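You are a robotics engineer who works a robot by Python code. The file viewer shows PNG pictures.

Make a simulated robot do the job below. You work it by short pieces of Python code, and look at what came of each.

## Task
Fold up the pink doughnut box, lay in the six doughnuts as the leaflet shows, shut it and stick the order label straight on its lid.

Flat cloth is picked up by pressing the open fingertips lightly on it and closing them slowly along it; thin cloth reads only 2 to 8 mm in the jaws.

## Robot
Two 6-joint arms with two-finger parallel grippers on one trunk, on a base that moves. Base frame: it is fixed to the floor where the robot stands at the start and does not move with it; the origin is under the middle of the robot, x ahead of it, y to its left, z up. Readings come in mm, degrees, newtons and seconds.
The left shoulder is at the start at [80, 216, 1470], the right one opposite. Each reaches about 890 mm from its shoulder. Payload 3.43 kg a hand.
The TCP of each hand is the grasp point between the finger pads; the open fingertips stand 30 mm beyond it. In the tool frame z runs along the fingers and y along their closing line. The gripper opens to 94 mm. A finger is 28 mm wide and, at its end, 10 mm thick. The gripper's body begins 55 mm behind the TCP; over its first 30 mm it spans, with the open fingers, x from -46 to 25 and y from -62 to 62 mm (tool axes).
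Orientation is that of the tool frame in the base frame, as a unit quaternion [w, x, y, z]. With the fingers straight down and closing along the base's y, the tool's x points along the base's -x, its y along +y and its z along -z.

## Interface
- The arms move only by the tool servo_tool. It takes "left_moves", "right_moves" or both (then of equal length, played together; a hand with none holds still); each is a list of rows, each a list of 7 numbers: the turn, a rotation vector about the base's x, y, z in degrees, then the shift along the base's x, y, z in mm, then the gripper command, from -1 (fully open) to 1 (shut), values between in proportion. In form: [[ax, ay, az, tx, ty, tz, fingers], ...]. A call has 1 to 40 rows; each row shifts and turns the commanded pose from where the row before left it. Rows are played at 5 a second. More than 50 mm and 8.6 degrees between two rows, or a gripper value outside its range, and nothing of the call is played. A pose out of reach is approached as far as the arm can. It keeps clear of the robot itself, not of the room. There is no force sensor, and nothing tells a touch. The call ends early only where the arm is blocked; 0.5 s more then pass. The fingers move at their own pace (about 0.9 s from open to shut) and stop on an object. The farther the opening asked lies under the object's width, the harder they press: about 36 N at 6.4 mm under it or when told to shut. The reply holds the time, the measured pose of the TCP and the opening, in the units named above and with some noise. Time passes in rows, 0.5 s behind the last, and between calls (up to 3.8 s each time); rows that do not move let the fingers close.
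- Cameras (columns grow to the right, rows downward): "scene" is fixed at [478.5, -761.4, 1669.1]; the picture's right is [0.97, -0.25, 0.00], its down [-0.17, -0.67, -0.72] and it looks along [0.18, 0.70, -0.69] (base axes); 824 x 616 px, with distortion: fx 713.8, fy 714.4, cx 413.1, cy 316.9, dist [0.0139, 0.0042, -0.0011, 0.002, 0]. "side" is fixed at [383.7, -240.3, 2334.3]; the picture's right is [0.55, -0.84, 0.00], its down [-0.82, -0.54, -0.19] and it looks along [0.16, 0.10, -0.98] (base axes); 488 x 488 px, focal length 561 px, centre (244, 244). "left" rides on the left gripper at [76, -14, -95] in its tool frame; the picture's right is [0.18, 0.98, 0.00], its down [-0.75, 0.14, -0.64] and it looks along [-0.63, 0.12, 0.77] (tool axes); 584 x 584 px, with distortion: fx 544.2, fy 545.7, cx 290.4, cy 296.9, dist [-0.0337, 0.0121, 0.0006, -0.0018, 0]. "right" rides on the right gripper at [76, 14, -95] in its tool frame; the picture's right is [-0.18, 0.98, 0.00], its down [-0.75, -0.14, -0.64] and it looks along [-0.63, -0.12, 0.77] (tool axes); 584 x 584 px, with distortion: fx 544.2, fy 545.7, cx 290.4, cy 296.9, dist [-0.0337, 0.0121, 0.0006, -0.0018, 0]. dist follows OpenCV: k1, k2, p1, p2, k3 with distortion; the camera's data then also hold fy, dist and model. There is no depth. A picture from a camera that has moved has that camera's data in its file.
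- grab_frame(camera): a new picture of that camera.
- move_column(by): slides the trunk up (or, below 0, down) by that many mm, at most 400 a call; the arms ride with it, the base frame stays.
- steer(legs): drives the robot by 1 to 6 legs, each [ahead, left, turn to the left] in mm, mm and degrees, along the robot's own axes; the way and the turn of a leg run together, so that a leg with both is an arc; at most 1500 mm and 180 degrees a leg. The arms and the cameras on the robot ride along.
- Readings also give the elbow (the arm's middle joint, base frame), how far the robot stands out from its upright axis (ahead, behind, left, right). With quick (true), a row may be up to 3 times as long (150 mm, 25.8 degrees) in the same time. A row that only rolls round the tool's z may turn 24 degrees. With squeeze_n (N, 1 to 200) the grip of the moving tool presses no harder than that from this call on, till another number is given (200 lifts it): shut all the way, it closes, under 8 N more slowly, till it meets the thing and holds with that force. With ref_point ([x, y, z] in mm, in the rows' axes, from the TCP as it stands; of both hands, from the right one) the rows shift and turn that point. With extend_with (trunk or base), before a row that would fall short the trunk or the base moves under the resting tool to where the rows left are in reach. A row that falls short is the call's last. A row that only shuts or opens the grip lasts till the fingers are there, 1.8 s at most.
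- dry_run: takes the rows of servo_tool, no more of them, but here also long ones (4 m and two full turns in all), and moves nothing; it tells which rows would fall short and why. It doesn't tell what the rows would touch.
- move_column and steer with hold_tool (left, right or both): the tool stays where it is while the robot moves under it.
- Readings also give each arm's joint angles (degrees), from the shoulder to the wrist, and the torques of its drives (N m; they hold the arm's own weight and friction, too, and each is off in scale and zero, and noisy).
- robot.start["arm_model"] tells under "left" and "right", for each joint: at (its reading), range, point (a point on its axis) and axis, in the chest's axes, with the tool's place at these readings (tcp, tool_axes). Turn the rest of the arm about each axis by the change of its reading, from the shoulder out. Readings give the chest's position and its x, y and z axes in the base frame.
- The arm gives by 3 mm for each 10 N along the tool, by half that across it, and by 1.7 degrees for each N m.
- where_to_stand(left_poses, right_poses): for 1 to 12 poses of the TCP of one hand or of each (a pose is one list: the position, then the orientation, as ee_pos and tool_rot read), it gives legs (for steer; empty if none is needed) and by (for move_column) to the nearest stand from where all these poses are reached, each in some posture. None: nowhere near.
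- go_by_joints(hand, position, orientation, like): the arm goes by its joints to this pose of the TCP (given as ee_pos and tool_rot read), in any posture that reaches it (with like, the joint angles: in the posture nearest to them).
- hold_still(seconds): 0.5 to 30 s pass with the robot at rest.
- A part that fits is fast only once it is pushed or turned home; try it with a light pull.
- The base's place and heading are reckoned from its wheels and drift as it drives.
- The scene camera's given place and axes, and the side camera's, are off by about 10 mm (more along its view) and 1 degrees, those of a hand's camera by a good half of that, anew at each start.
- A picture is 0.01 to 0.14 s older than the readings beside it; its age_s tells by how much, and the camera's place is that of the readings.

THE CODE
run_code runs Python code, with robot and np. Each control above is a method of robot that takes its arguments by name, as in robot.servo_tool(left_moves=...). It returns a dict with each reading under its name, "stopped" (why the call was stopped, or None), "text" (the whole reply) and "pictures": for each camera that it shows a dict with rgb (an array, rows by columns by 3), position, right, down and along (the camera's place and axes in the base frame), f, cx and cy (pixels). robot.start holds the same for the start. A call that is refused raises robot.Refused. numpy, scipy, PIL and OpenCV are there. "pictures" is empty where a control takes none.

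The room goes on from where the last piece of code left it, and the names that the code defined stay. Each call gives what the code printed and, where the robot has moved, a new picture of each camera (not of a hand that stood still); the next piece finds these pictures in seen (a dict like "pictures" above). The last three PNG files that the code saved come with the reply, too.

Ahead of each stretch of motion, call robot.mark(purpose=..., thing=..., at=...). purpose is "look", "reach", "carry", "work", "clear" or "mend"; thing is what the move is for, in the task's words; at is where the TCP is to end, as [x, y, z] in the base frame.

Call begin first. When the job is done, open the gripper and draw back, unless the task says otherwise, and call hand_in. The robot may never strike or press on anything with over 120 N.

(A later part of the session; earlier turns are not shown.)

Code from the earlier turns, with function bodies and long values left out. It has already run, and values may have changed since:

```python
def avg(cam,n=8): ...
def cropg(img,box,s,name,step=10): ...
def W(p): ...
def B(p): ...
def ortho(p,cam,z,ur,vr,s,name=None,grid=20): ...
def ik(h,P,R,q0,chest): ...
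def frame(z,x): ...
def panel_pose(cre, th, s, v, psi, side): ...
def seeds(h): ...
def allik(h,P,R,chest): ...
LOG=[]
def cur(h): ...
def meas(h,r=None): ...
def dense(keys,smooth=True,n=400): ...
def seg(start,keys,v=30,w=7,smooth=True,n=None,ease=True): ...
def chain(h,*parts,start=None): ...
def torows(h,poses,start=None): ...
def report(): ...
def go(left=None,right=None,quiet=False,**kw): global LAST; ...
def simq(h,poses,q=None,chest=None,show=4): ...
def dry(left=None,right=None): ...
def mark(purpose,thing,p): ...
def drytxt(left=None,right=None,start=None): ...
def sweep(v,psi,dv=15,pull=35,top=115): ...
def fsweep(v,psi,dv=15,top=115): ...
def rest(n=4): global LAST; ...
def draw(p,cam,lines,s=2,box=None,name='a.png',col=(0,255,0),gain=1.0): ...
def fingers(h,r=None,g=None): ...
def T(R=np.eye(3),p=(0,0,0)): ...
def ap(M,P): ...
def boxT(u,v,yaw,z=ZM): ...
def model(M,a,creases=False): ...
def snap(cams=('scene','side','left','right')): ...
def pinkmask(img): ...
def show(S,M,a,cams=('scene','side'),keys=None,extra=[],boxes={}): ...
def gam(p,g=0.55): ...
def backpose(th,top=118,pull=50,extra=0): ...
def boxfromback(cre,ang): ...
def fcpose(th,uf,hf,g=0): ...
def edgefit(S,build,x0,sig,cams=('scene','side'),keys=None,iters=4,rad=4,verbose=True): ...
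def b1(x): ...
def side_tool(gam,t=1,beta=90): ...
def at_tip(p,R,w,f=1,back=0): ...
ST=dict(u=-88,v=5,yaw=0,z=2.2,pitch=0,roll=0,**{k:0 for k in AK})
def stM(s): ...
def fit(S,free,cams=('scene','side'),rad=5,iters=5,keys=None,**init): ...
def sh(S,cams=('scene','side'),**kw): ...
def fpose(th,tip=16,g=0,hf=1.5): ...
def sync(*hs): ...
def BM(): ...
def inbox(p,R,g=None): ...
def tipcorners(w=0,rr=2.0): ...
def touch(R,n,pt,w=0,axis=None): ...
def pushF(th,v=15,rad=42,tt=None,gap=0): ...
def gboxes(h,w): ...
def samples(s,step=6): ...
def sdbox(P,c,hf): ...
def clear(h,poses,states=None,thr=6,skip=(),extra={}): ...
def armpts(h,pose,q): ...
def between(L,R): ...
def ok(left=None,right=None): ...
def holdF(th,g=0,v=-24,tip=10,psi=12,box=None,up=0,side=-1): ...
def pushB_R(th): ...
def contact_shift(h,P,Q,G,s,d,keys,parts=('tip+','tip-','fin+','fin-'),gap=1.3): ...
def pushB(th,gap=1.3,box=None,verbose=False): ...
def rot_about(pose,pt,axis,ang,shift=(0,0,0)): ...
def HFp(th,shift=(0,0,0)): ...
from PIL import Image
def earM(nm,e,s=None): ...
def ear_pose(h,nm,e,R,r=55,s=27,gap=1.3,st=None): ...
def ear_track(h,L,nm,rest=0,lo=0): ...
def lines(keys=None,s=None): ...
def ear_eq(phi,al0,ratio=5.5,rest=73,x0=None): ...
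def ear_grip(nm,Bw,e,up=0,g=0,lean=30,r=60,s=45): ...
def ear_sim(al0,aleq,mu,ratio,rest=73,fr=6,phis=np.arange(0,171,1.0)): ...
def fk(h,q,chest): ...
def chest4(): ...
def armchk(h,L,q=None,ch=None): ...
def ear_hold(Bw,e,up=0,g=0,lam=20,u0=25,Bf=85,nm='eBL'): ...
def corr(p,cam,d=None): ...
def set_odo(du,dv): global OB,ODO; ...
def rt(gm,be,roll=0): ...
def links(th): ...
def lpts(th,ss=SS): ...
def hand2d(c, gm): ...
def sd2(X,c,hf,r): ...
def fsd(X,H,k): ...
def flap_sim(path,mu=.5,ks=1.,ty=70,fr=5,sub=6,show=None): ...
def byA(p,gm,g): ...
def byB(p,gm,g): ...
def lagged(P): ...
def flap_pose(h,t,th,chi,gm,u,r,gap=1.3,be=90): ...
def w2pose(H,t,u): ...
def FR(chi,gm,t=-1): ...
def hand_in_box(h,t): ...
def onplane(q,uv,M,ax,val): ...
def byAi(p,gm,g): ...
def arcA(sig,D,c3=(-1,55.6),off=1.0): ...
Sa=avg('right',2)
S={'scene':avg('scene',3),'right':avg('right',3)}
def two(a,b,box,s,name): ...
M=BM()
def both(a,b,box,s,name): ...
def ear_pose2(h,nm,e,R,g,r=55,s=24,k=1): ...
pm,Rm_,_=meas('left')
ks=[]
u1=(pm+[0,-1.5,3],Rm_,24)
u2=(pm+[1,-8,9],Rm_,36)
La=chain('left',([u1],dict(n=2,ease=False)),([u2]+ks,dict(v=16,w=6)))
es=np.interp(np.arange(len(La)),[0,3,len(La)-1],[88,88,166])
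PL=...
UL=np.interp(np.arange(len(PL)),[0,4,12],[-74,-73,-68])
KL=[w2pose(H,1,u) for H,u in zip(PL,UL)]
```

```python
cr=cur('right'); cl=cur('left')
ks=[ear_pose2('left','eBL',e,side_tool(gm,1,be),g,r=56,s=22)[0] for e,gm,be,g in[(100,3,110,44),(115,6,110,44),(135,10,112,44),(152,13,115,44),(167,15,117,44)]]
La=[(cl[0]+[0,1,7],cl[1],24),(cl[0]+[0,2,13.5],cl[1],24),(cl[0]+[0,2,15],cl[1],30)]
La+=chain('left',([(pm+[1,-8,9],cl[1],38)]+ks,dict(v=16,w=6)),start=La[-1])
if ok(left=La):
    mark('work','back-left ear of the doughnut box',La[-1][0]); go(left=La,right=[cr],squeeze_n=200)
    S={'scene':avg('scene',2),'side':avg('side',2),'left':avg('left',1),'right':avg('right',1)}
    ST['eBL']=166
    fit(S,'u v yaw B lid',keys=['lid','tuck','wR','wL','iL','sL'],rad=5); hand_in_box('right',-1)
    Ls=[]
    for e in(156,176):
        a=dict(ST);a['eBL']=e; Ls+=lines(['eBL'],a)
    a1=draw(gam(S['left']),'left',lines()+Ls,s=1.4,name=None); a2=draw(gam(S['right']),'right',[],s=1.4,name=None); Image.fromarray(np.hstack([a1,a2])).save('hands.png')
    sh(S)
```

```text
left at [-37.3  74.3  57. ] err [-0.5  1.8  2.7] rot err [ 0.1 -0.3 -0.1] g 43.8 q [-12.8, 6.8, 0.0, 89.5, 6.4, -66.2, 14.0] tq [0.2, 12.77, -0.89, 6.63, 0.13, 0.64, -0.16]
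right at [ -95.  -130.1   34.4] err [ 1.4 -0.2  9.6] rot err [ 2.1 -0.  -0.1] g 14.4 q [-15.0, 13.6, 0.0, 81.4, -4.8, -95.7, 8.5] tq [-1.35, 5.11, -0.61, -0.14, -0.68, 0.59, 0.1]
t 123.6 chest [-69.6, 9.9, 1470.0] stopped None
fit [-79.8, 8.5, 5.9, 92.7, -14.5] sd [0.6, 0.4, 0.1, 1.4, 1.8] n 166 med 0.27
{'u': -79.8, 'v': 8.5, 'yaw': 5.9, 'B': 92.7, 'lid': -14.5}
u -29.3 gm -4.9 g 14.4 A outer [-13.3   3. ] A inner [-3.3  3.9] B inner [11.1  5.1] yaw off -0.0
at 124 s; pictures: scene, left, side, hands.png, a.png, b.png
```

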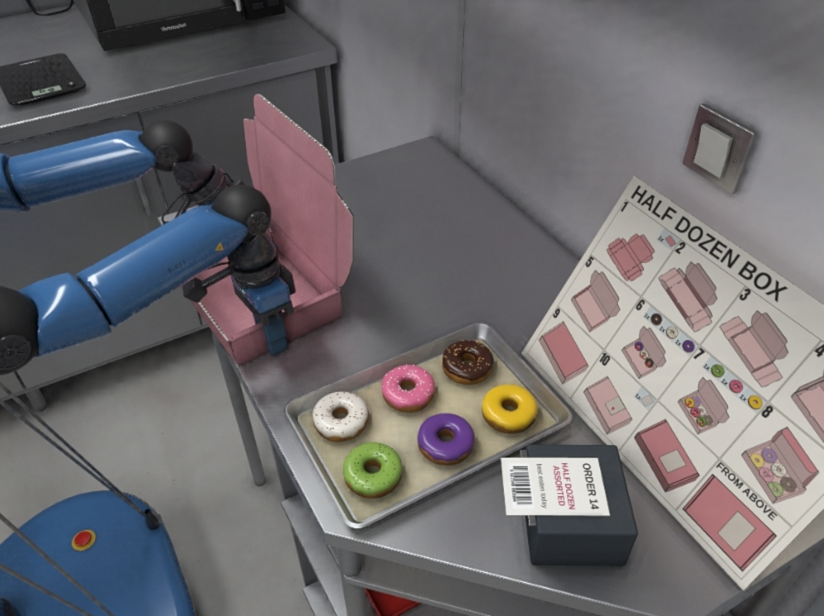

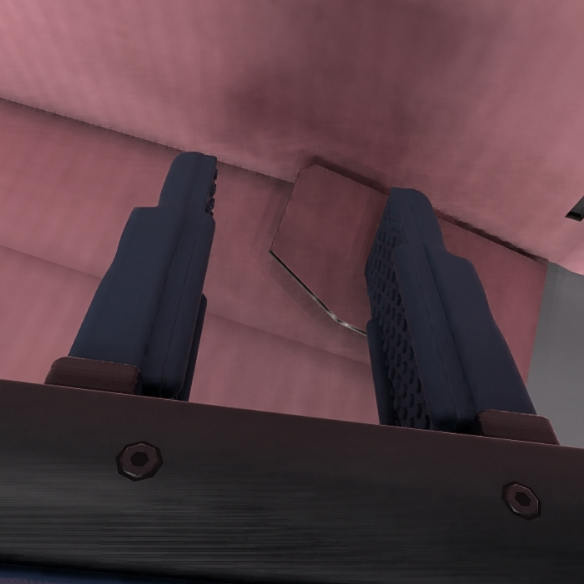

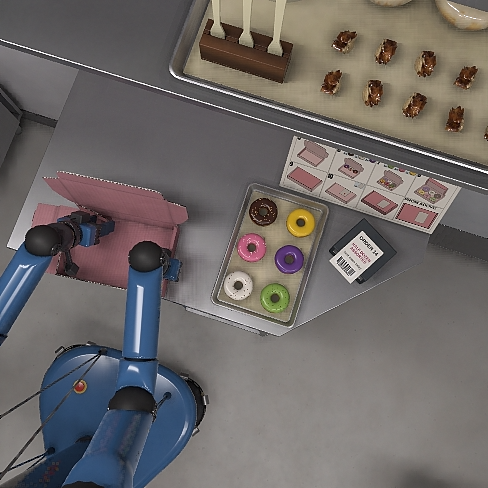

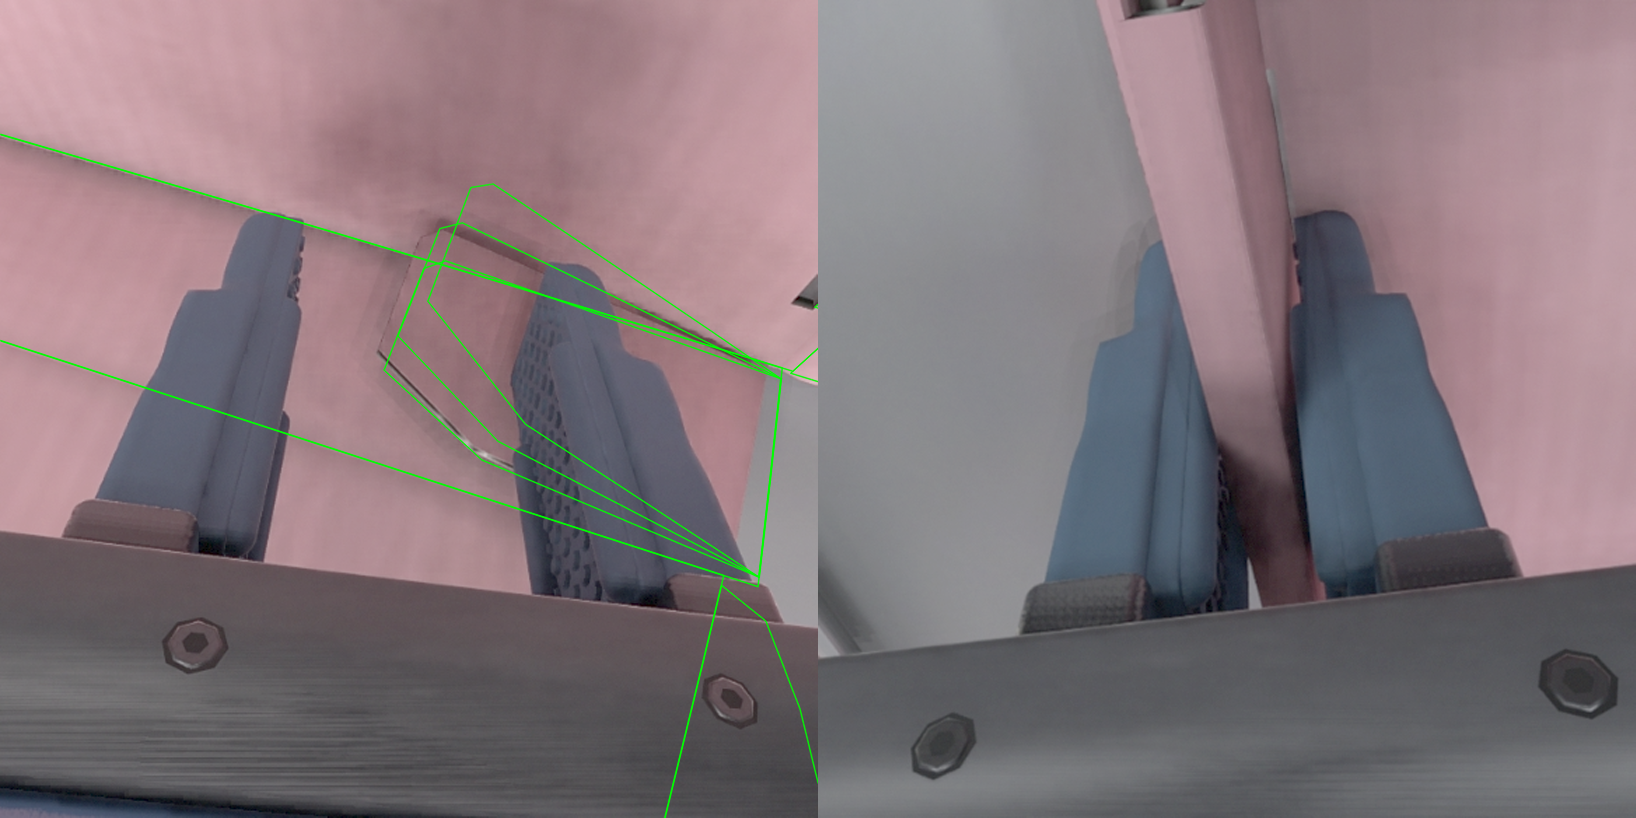

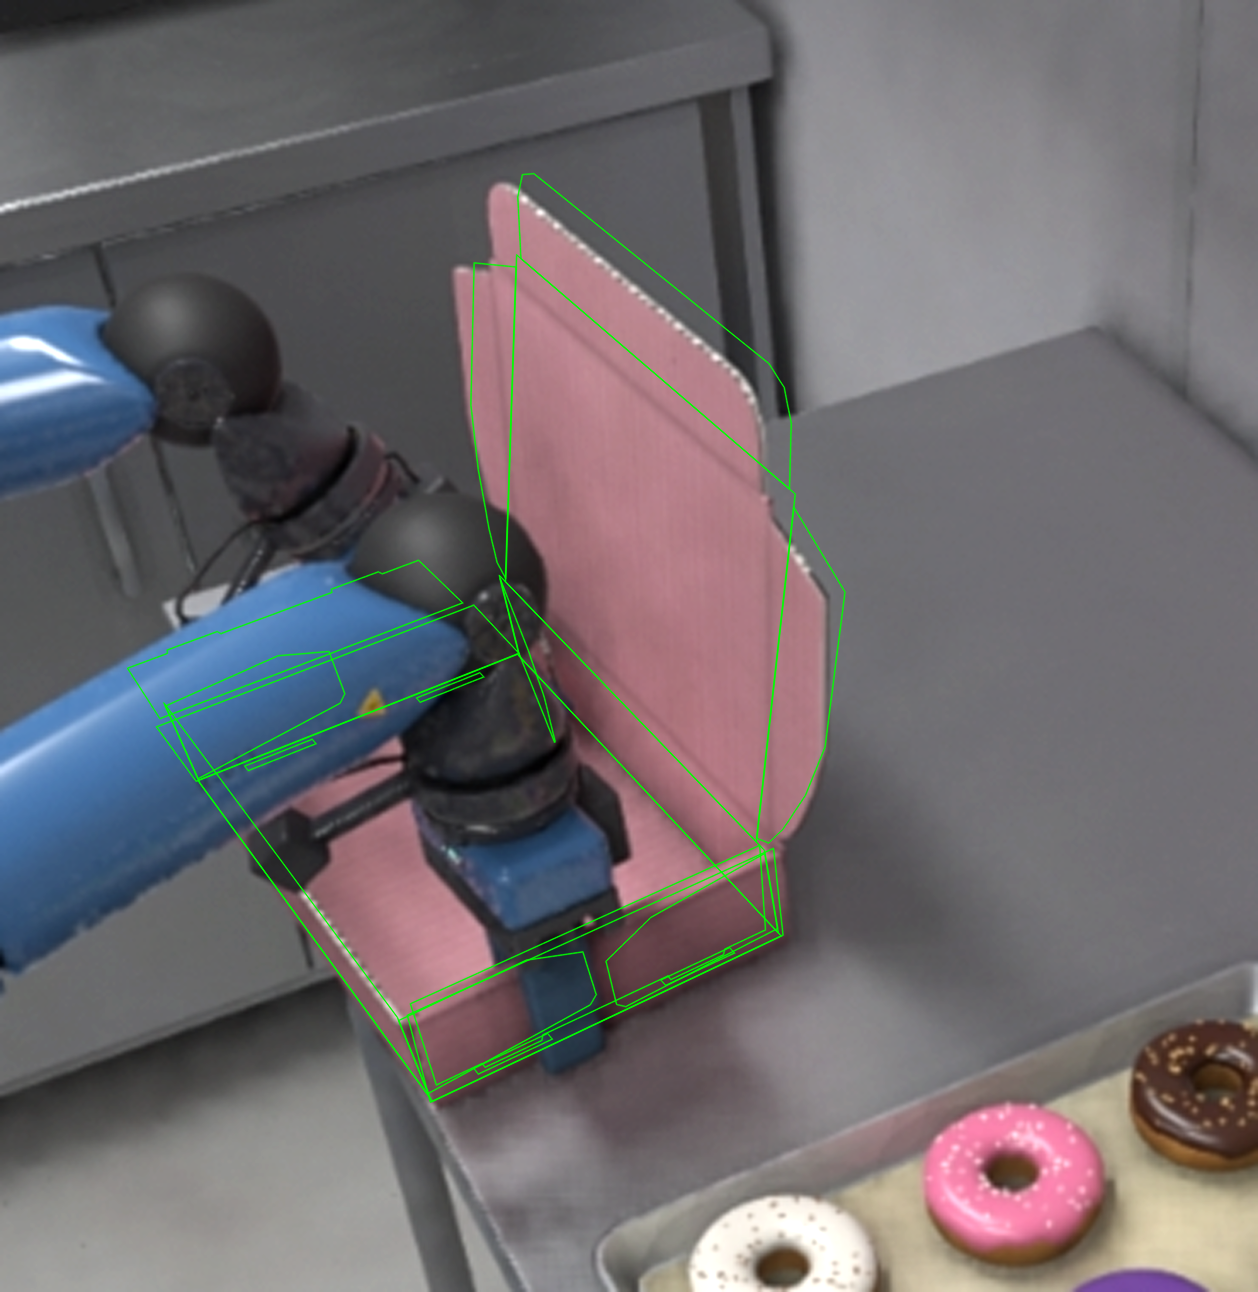

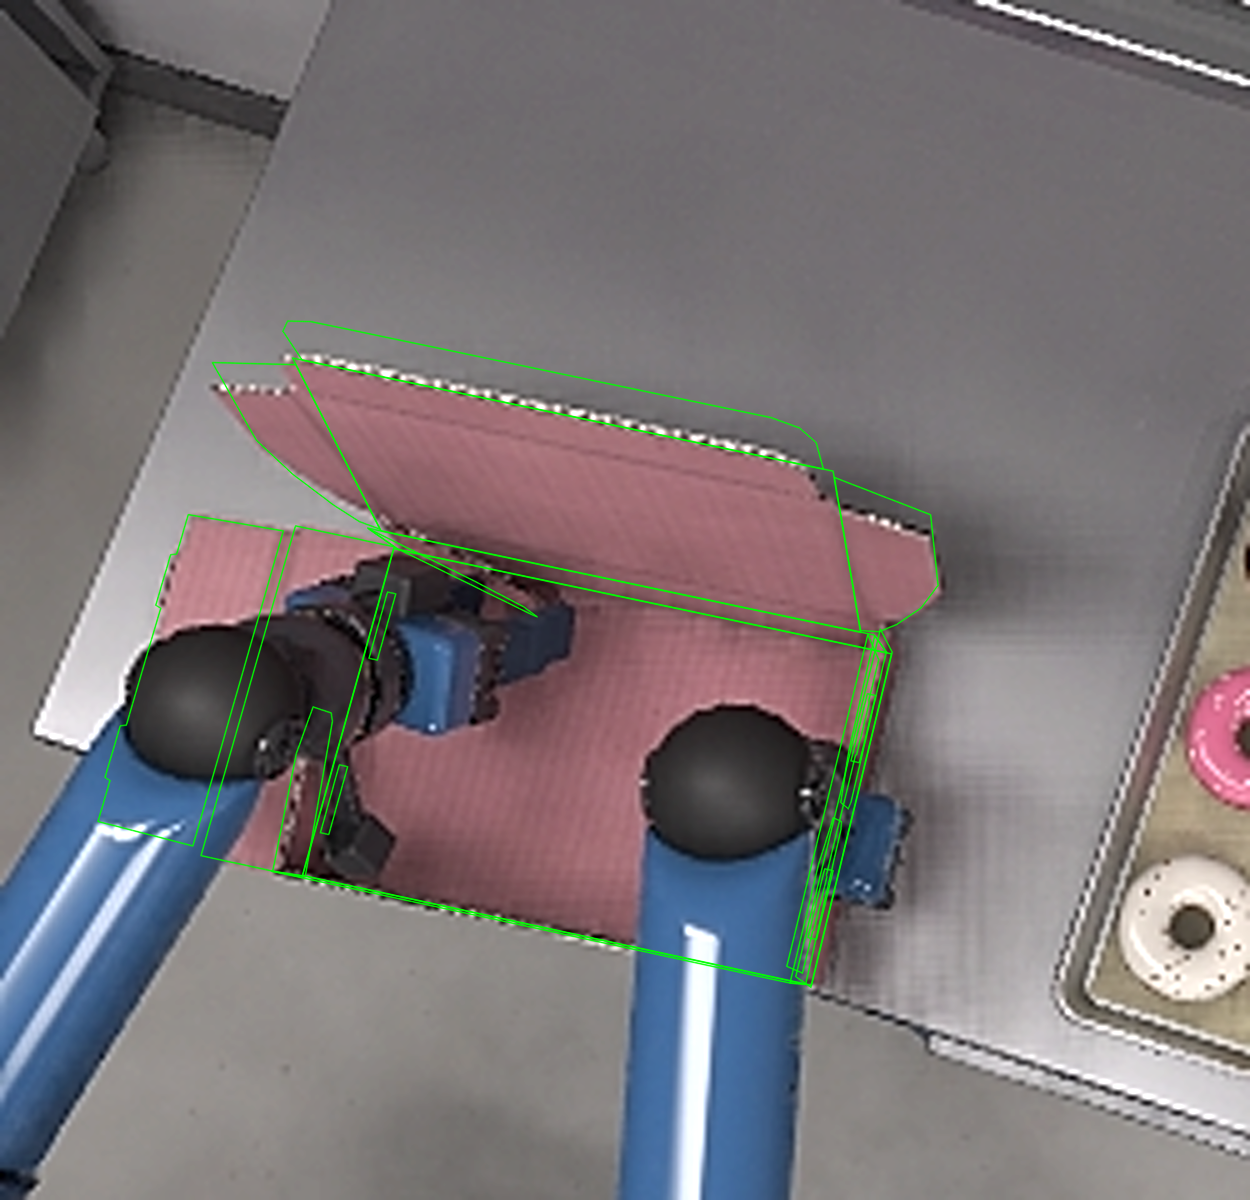

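```python
fit(S,'u v yaw B lid',keys=['lid','tuck','wR','wL','iL','sL'],rad=4,u=-78.9,v=5.6,yaw=6,B=87.8,lid=-3.3)
sync('left'); ST['eBL']=90
k1=ear_pose2('left','eBL',140,side_tool(14,1,112),44,r=56,s=28)[0]; k2=ear_pose2('left','eBL',108,side_tool(16,1,107),44,r=56,s=38)[0]
m1=inbox(np.array([5,135,97.]),side_tool(22,1,102),30); m2=inbox(np.array([-30,200,88.]),side_tool(35,1,96),8); m3=w2pose(byA((128,25),47,0),1,-72)
pre=w2pose(byA((124,-14),50,0),1,-75)
La=chain('left',([k1,k2,m1,m2,m3,pre],dict(v=28,w=7)))
for x in La: print(x[0],round(x[2]))
clear('left',La[3:],skip=[('body','table')]); print(armchk('left',La)[:,:2].min(0))
if ok(left=La):
    mark('reach','left side wall of the doughnut box',La[-1][0]); go(left=La)
    S={'scene':avg('scene',2),'side':avg('side',2),'left':avg('left',1)}
    fit(S,'u v yaw B lid',keys=['lid','tuck','wR','wL','iL','sL'],rad=4); hand_in_box('left',1)
    Ls=[]
    for e in(80,100):
        a=dict(ST);a['eBL']=e; Ls+=lines(['eBL'],a)
    draw(gam(S['left']),'left',lines()+Ls,s=1.5,name='hands.png')
    draw(S['side'],'side',lines()+Ls,s=9,box=(0,180,130,310),name='a.png')
```

```text
fit [-79.0, 5.8, 6.0, 87.6, -3.2] sd [0.5, 0.3, 0.1, 0.7, 0.7] n 203 med 0.19
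{'u': -79.0, 'v': 5.8, 'yaw': 6.0, 'B': 87.6, 'lid': -3.2}
[-50.   81.   58.5] 44
[-61.3  99.9  65.3] 44
[-69.8 120.8  78.4] 41
[-83.6 135.4  95.3] 33
[-99.6 156.   96.1] 24
[-114.3  177.6   92.9] 16
[-128.4  199.4   88.5] 9
[-141.6  221.5   82.8] 6
[-154.   243.6   75.4] 5
[-165.8  264.9   65.5] 3
[-176.9  283.6   50.8] 1
[-182.5  288.3   26.3] 0
[-183.7  286.5    6.7] 0
[-183.8  284.8   -2.4] 0
left near: {}
[  6.7 252.9]
left at [-185.   285.9   -4.5] err [-1.2  1.1 -2.1] rot err [-0.1  0.3  0. ] g 0.0 q [36.5, 10.2, 0.0, 65.7, 42.5, -103.0, -30.7] tq [-0.3, 11.31, -0.94, 5.37, 0.62, -0.43, -0.07]
right at [ -94.9 -129.6   33.9] err [1.4 0.3 9.1] rot err [2.2 0.3 0.1] g 14.4 q [-14.9, 13.7, 0.0, 81.2, -4.7, -95.7, 8.4] tq [-2.09, 3.83, -0.51, 0.11, -0.81, 0.74, 0.19]
t 127.0 chest [-69.3, 10.1, 1470.0] stopped None
fit [-79.0, 5.9, 6.1, 87.2, -2.9] sd [0.4, 0.2, 0.1, 0.6, 0.6] n 220 med 0.16
{'u': -79.0, 'v': 5.9, 'yaw': 6.1, 'B': 87.2, 'lid': -2.9}
u -75.6 gm 50.1 g 0.0 A outer [125.3 -16.1] A inner [131.7 -23.8] B inner [131.7 -23.8] yaw off -0.1
at 127 s; pictures: scene, left, side, hands.png, a.png
```

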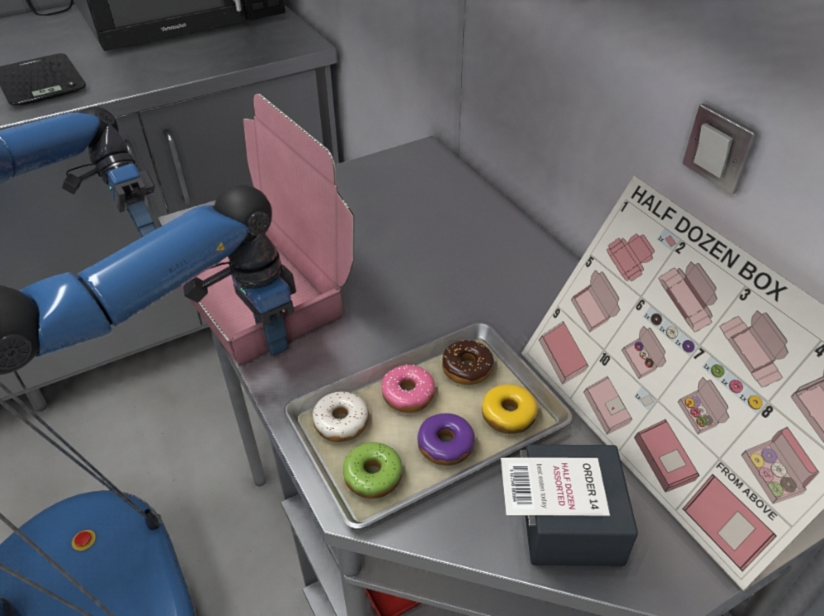

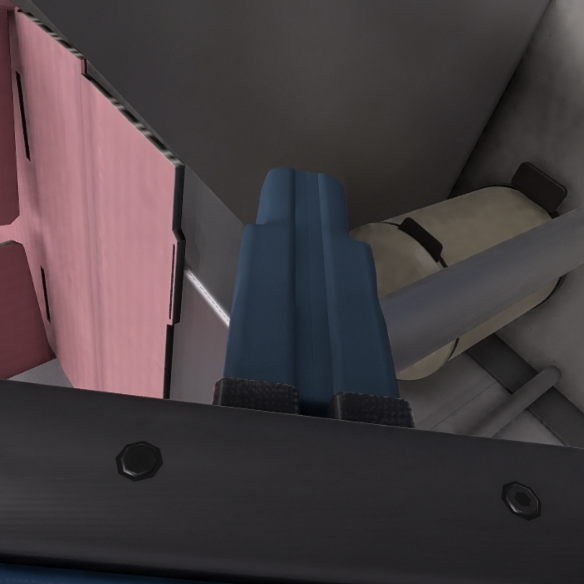

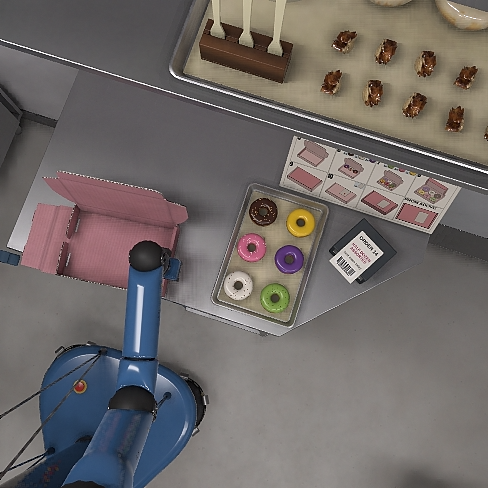

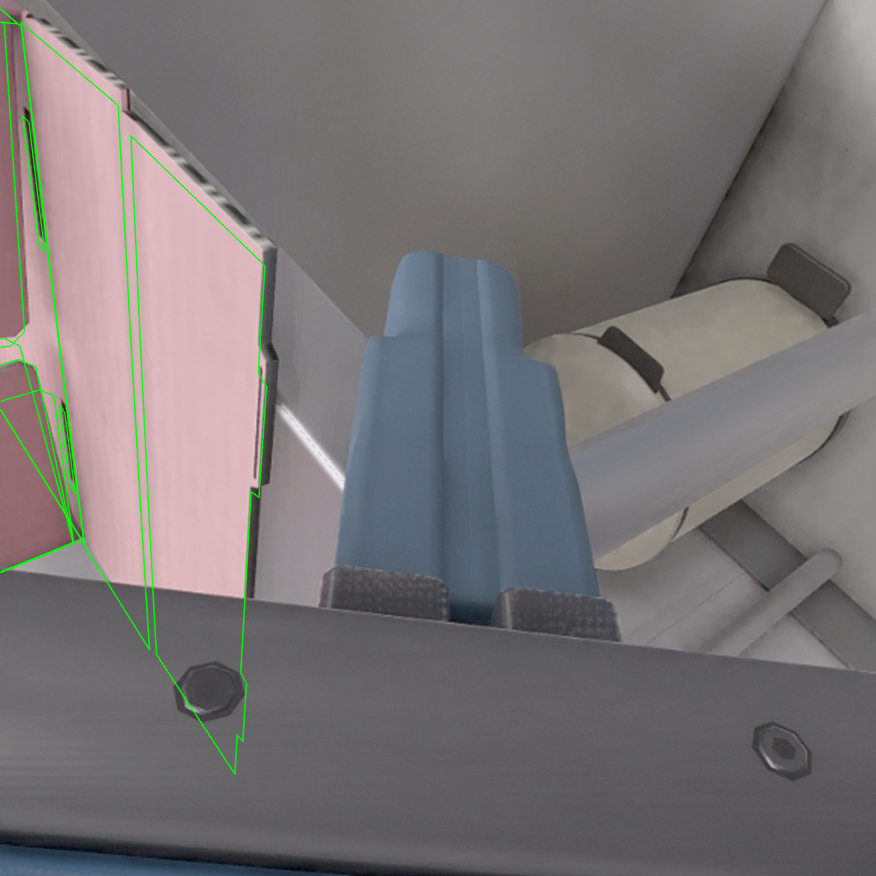

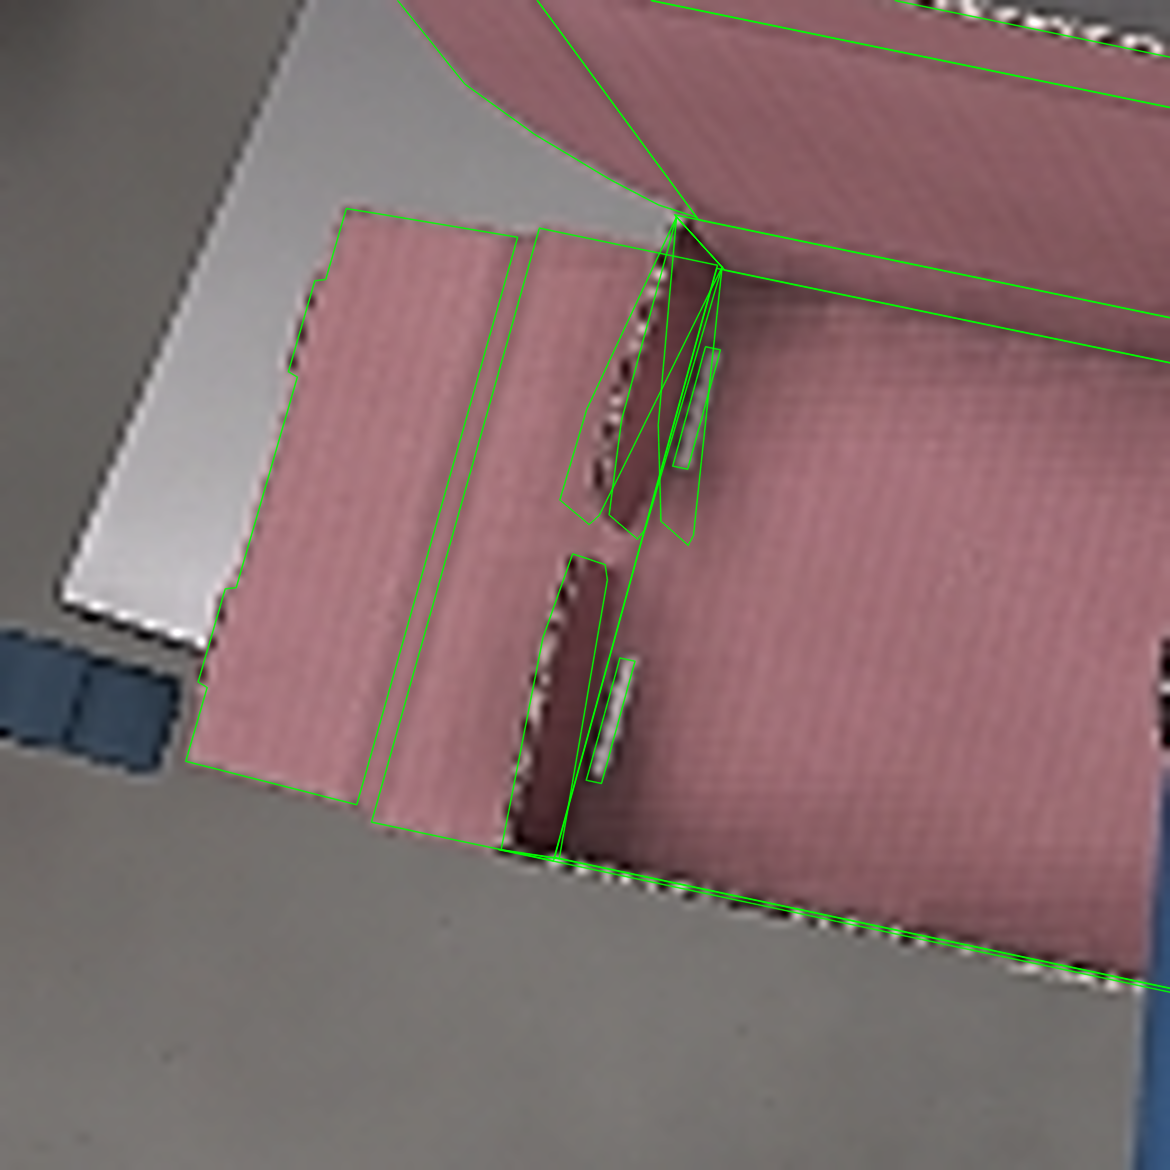

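```python
S=snap()
Image.fromarray(gam(S['scene'],.8)['rgb']).save('a.png'); Image.fromarray(gam(S['left'])['rgb']).save('b.png'); Image.fromarray(gam(S['right'])['rgb']).save('c.png')
```

```text
at 127 s; pictures: a.png, b.png, c.png
```

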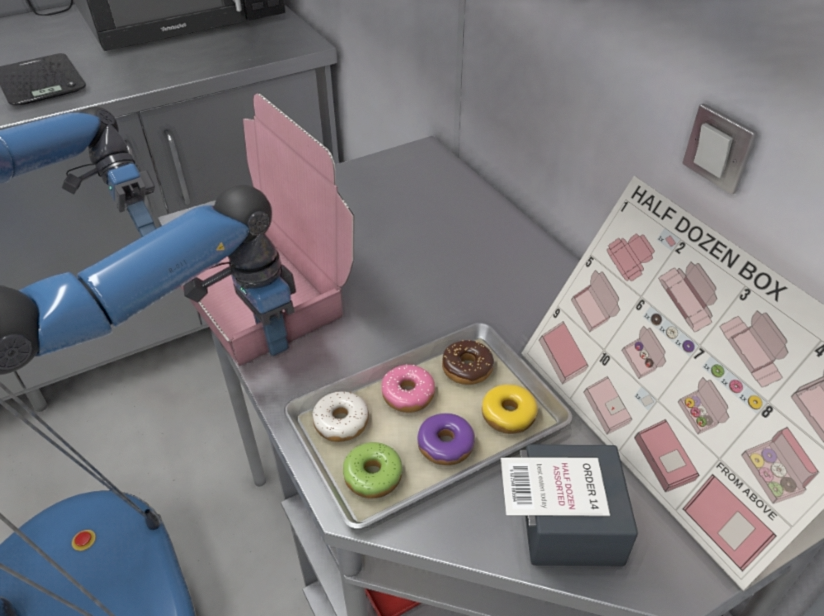

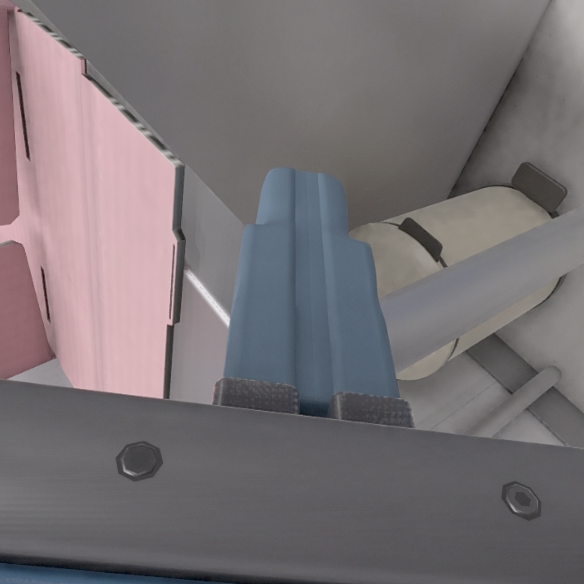

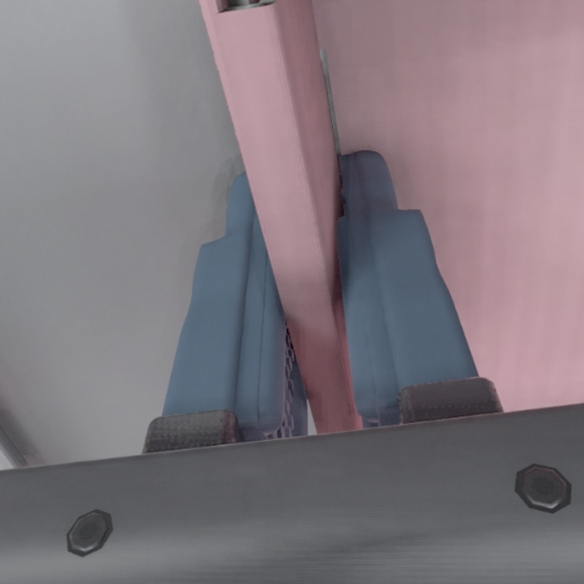

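```python
report()
hand_in_box('left',1); hand_in_box('right',-1)
draw(gam(S['side']),'side',lines(),s=4,box=(0,90,270,350),name='a.png')
draw(gam(S['left']),'left',lines(['sL','iL','slotL0','slotL1','eFL','eBL'])+[[(-155.5,293,0),(-155.5,0,0)],[(-155.5,293,0),(100,293,0)]],s=1.6,name='b.png')
for k in KL[:3]: print(k[0], k[0]+k[1][:,2]*30)
```

```text
left at [-185.   285.9   -4.5] err [-1.2  1.1 -2.1] rot err [-0.1  0.3  0. ] g 0.0 q [36.5, 10.2, 0.0, 65.7, 42.5, -103.0, -30.7] tq [-0.3, 11.31, -0.94, 5.37, 0.62, -0.43, -0.07]
right at [ -94.9 -129.6   33.9] err [1.4 0.3 9.1] rot err [2.2 0.3 0.1] g 14.4 q [-14.9, 13.7, 0.0, 81.2, -4.7, -95.7, 8.4] tq [-2.09, 3.83, -0.51, 0.11, -0.81, 0.74, 0.19]
t 127.0 chest [-69.3, 10.1, 1470.0] stopped None
u -75.6 gm 50.1 g 0.0 A outer [125.3 -16.1] A inner [131.7 -23.8] B inner [131.7 -23.8] yaw off -0.1
u -30.3 gm -4.8 g 14.4 A outer [-16.7   2.6] A inner [-6.7  3.4] B inner [7.6 4.6] yaw off 0.0
[-180.   258.8   -4.4] [-177.6  235.9  -23.7]
[-179.7  257.8   14.6] [-177.3  235.    -4.7]
[-179.   253.9   34.2] [-176.6  231.    14.9]
at 127 s; pictures: a.png, b.png
```

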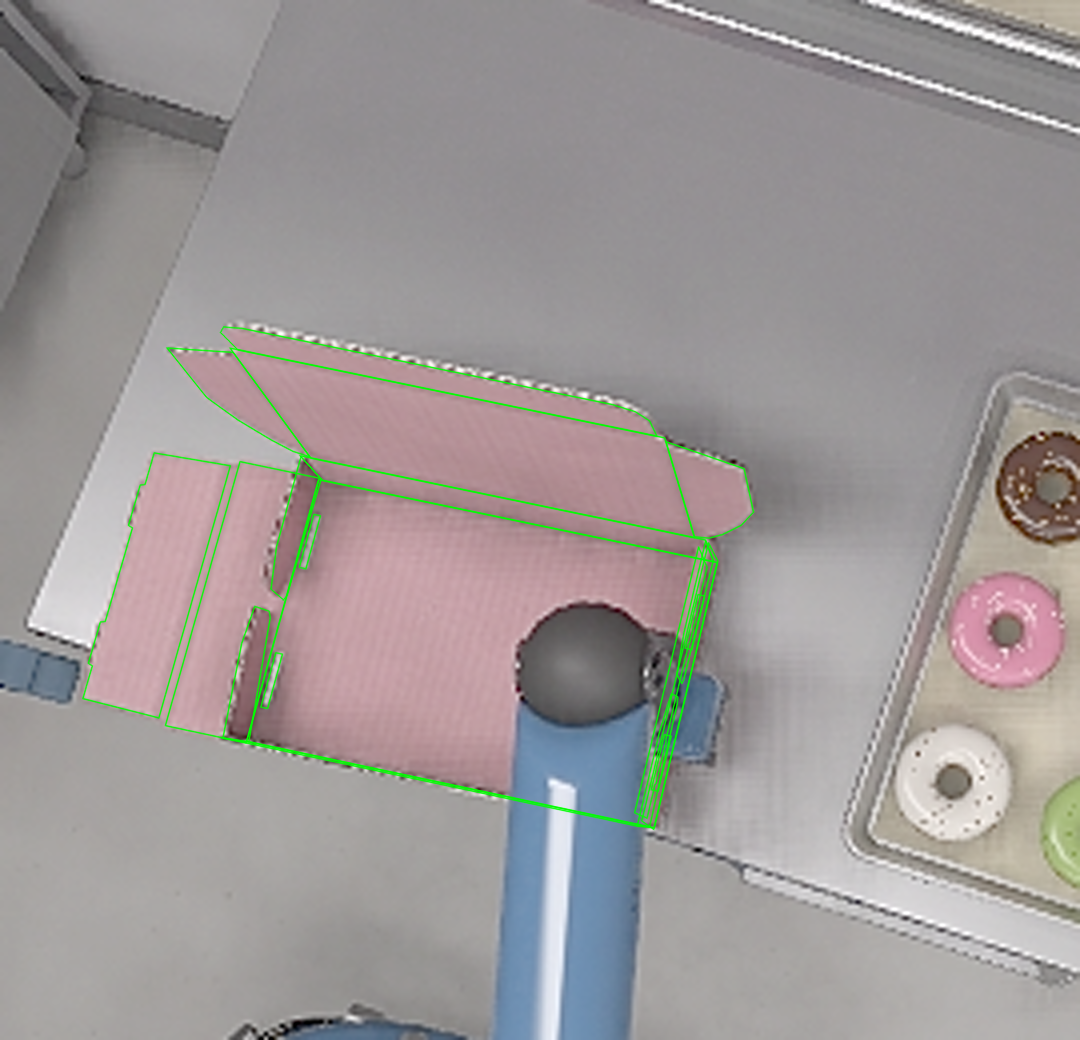

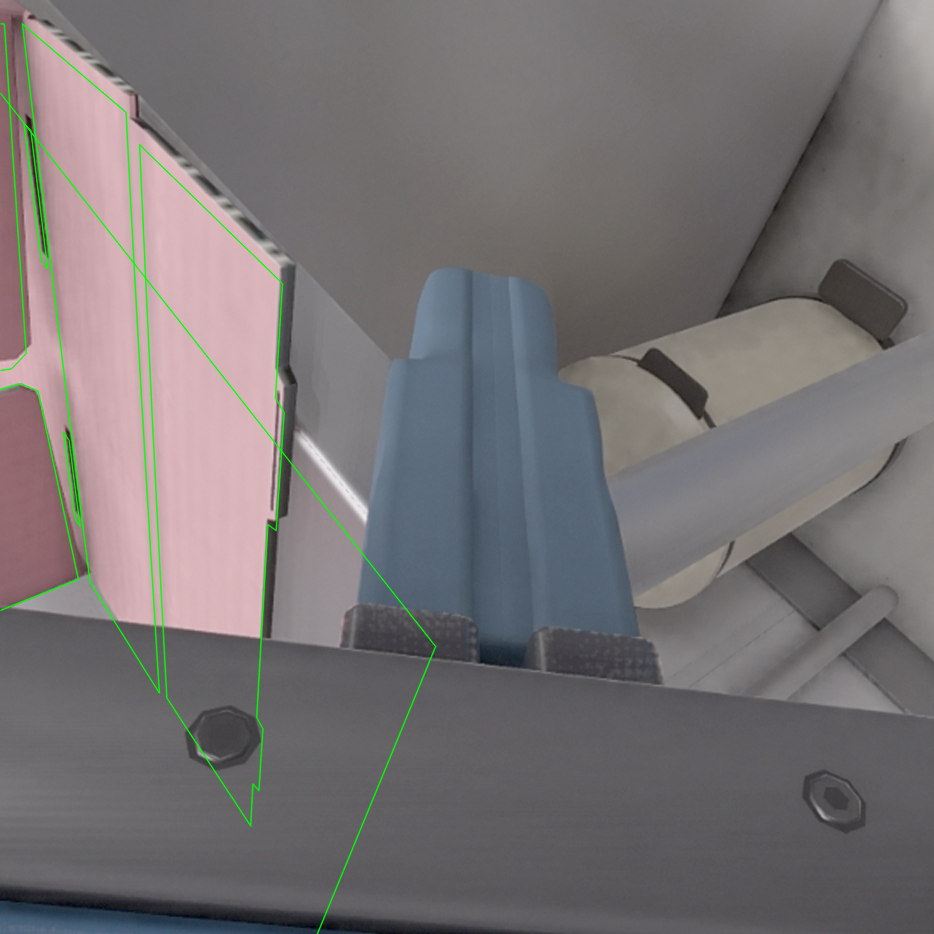

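```python
o=flap_sim(PL,mu=1.)
for i,r in enumerate(o):
    H=PL[i+1]; y=hand2d(0,H[1])[1]
    print(i+1,np.round(r,1),'A',np.round(H[0]-(H[2]/2+10)*y,1),'Bin',np.round(H[0]+H[2]/2*y,1),H[1:])
for s in (0,20,40,55,70): print(s,arcA(s,30),arcA(s,24))
try:
    for r in LOG[-14:]:
        p,R,g=meas('right',r); M=BM(); tip=(p+R[:,2]*30-M[:3,3])@M[:3,:3]; Rb=M[:3,:3].T@R
        gm=np.degrees(np.arctan2(Rb[1,2],-Rb[2,2])); c=np.array([-tip[1]-135,tip[2]]); y=hand2d(0,gm)[1]
        print(r['t'],'u %.1f gm %.1f g %.1f'%(tip[0],gm,g),'A',np.round(c-(g/2+10)*y,1),'Ain',np.round(c-(g/2)*y,1),'B',np.round(c+g/2*y,1))
except Exception as e: print(e)
```

```text
1 [ 6.6  1.   0.5 57.   0.2  0. ] A [97.  3.] Bin [103.4  -4.7] (50, 0)
2 [13.7  4.4  3.5 57.   0.4  0. ] A [93.  22.6] Bin [99.4 14.9] (50, 0)
3 [19.7  7.2  6.1 57.   0.6  0. ] A [86.5 38. ] Bin [92.9 30.3] (50, 0)
4 [27.   8.8  7.4 42.   0.9  0. ] A [78.6 52. ] Bin [85.  44.3] (50, 0)
5 [35.5 11.1  9.1 41.5  1.1  0. ] A [68. 65.] Bin [74.4 57.3] (50, 0)
6 [43.7 13.2 10.6 41.5  1.3  0. ] A [56.  75.6] Bin [62.4 67.9] (50, 0)
7 [50.8 16.  13.  41.   1.5  0. ] A [43. 83.] Bin [53.3 70.7] (50, 6)
8 [57.9 18.2 14.7 41.   1.7  0. ] A [30. 88.] Bin [45.4 69.6] (50, 14)
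9 [65.2 20.5 16.5 40.5  1.8  0. ] A [16. 91.] Bin [37.  66.8] (49, 22)
10 [72.5 22.2 17.9 40.5  2.   0. ] A [ 2.5 92. ] Bin [29.3 62.3] (48, 30)
11 [77.3 24.9 20.2 40.   2.1  0. ] A [-8.  90.5] Bin [24.7 55.4] (47, 38)
12 [82.1 27.6 22.8 40.   2.5  0. ] A [-18.   87.5] Bin [15.9 53.6] (45, 38)
13 [84.  36.5 30.1 33.   3.8  0. ] A [-27.   79.8] Bin [ 9.2 48.3] (41, 38)
14 [86.  43.  35.6 32.5  4.5  0. ] A [-32.9  72.4] Bin [ 7.4 46.3] (33, 38)
15 [86.8 51.4 42.5 32.5  5.3  0. ] A [-36.1  63.2] Bin [ 7.4 42.9] (25, 38)
16 [88.4 57.6 47.2 32.   5.8  0. ] A [-37.8  56. ] Bin [ 7.6 40.4] (19, 38)
17 [89.1 65.4 52.5 31.5  7.   0. ] A [-37.   48.5] Bin [ 5.7 37.8] (14, 34)
18 [90.1 75.3 55.4 31.5  7.   0. ] A [-35.2  41.3] Bin [ 4.8 35. ] (9, 30.5)
19 [87.7 85.9 55.7 35.   5.7  0. ] A [-32.8  34.5] Bin [ 4.  31.3] (5, 27)
0 [-31.   56.6] [-25.   56.6]
20 [-29.5  46.3] [-23.9  48.3]
40 [-24.6  37.1] [-20.   40.9]
55 [-19.   31.6] [-15.6  36.5]
70 [-12.2  27.8] [-10.1  33.4]
99.6 u -148.8 gm 52.6 g 0.0 A [ 18.4 -28.2] Ain [ 24.5 -36.2] B [ 24.5 -36.2]
102.9 u -34.2 gm 55.5 g 0.0 A [ 7.2 45.4] Ain [12.8 37.1] B [12.8 37.1]
106.0 u -31.7 gm 55.5 g 0.0 A [ 7.5 42.2] Ain [13.2 34. ] B [13.2 34. ]
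107.9 u -31.8 gm 55.9 g 24.9 A [ 7.3 76.5] Ain [12.9 68.2] B [26.9 47.6]
109.9 u -32.5 gm 22.2 g 41.8 A [-42.2  65.4] Ain [-33.   61.6] B [ 5.7 45.8]
110.7 u -32.6 gm 22.6 g 42.8 A [-40.3  65.6] Ain [-31.1  61.7] B [ 8.4 45.3]
112.6 u -31.6 gm 6.5 g 23.6 A [-28.8  31.9] Ain [-18.9  30.7] B [ 4.6 28.1]
114.3 u -31.6 gm 2.5 g 19.4 A [-27.8  18.2] Ain [-17.8  17.8] B [ 1.6 16.9]
116.7 u -31.4 gm -5.4 g 14.1 A [-16.3   9.4] Ain [-6.3 10.4] B [ 7.7 11.7]
117.8 u -31.5 gm 0.1 g 24.2 A [-25.5   8. ] Ain [-15.5   8. ] B [8.7 8. ]
118.9 u -32.4 gm -5.1 g 14.2 A [-15.3   7.7] Ain [-5.3  8.6] B [8.8 9.9]
120.2 u -31.5 gm -6.1 g 16.0 A [-16.4   2.8] Ain [-6.4  3.8] B [9.5 5.5]
123.6 u -30.3 gm -4.9 g 14.4 A [-16.1   3. ] Ain [-6.1  3.9] B [8.2 5.1]
127.0 u -30.3 gm -4.8 g 14.4 A [-16.7   2.6] Ain [-6.7  3.4] B [7.6 4.6]
at 127 s; pictures: none, as the robot has not moved
```

```python
sync('left')
c0=cur('left')
Kl=[w2pose(H,1,u) for H,u in zip(PL,UL)]
L=seg(c0,[Kl[0]],v=14,n=3)
L[-1]=Kl[0]
rows=Kl[1:15]
gs=[k[2] for k in Kl[2:16]]
L+=[(k[0],k[1],g) for k,g in zip(rows,gs)]
for k in L: print(np.round(k[0],1),k[2])
print(armchk('left',L)[:,:3].min(0),armchk('left',L)[:,2].max())
between(L,[cur('right')])
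mark('work','left side wall of the box',L[-1][0])
go(left=L)
hand_in_box('left',1)
S=snap()
fit(S,'u v yaw B lid',keys=['lid','tuck','wR','wL'])
draw(gam(S['side']),'side',lines(['base','B','F','lid','sR']),s=4,box=(0,90,270,350),name='a.png')
Image.fromarray(gam(S['left'])['rgb']).resize((876,876)).save('b.png')
cropg(gam(S['scene'],.8)['rgb'],(60,60,400,400),3,'c.png')
```

```text
[-183.7  278.1   -4.5] 0.0
[-181.4  263.9   -4.4] 0.0
[-180.6  258.9   -4.4] 0
[-180.2  257.9   14.6] 0
[-179.6  254.    34.2] 0
[-178.6  247.5   49.6] 0
[-177.5  239.7   63.6] 0
[-175.8  229.2   76.6] 0
[-173.9  217.4   87.2] 6
[-172.1  206.4   92.3] 14
[-170.3  196.1   94.3] 22
[-168.5  184.8   94.8] 30
[-166.7  174.    93.5] 38
[-165.3  166.3   89.8] 38
[-163.6  156.4   88.2] 38
[-162.6  147.3   83.4] 38
[-161.9  140.6   81.8] 38
[  6.2 248.2   0. ] 4.3171525695111625e-06
between hands (175, 16)
left at [-161.8  139.8   84.5] err [ 0.1 -0.8  2.7] rot err [-0.  -0.1  0.2] g 38.4 q [7.4, -0.6, 0.0, 102.1, 33.6, -100.4, 5.4] tq [-1.56, 8.7, -0.96, 4.99, 0.84, 0.22, -0.12]
right at [ -94.5 -129.5   33.8] err [1.9 0.4 9. ] rot err [2.1 0.4 0.1] g 14.4 q [-14.9, 14.0, 0.0, 80.8, -4.7, -95.8, 8.3] tq [-2.46, 4.42, -0.37, -0.21, -0.12, 0.51, 0.17]
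t 130.8 chest [-69.8, 10.0, 1470.0] stopped None
u -67.9 gm 33.0 g 38.4 A outer [-33.9  75.3] A inner [-25.5  69.8] B inner [ 6.7 48.9] yaw off 0.2
fit [-82.8, 5.4, 6.2, 82.6, 1.6] sd [2.9, 0.3, 0.1, 3.1, 3.0] n 181 med 0.15
{'u': -82.8, 'v': 5.4, 'yaw': 6.2, 'B': 82.6, 'lid': 1.6}
at 131 s; pictures: scene, left, side, a.png, b.png, c.png
```

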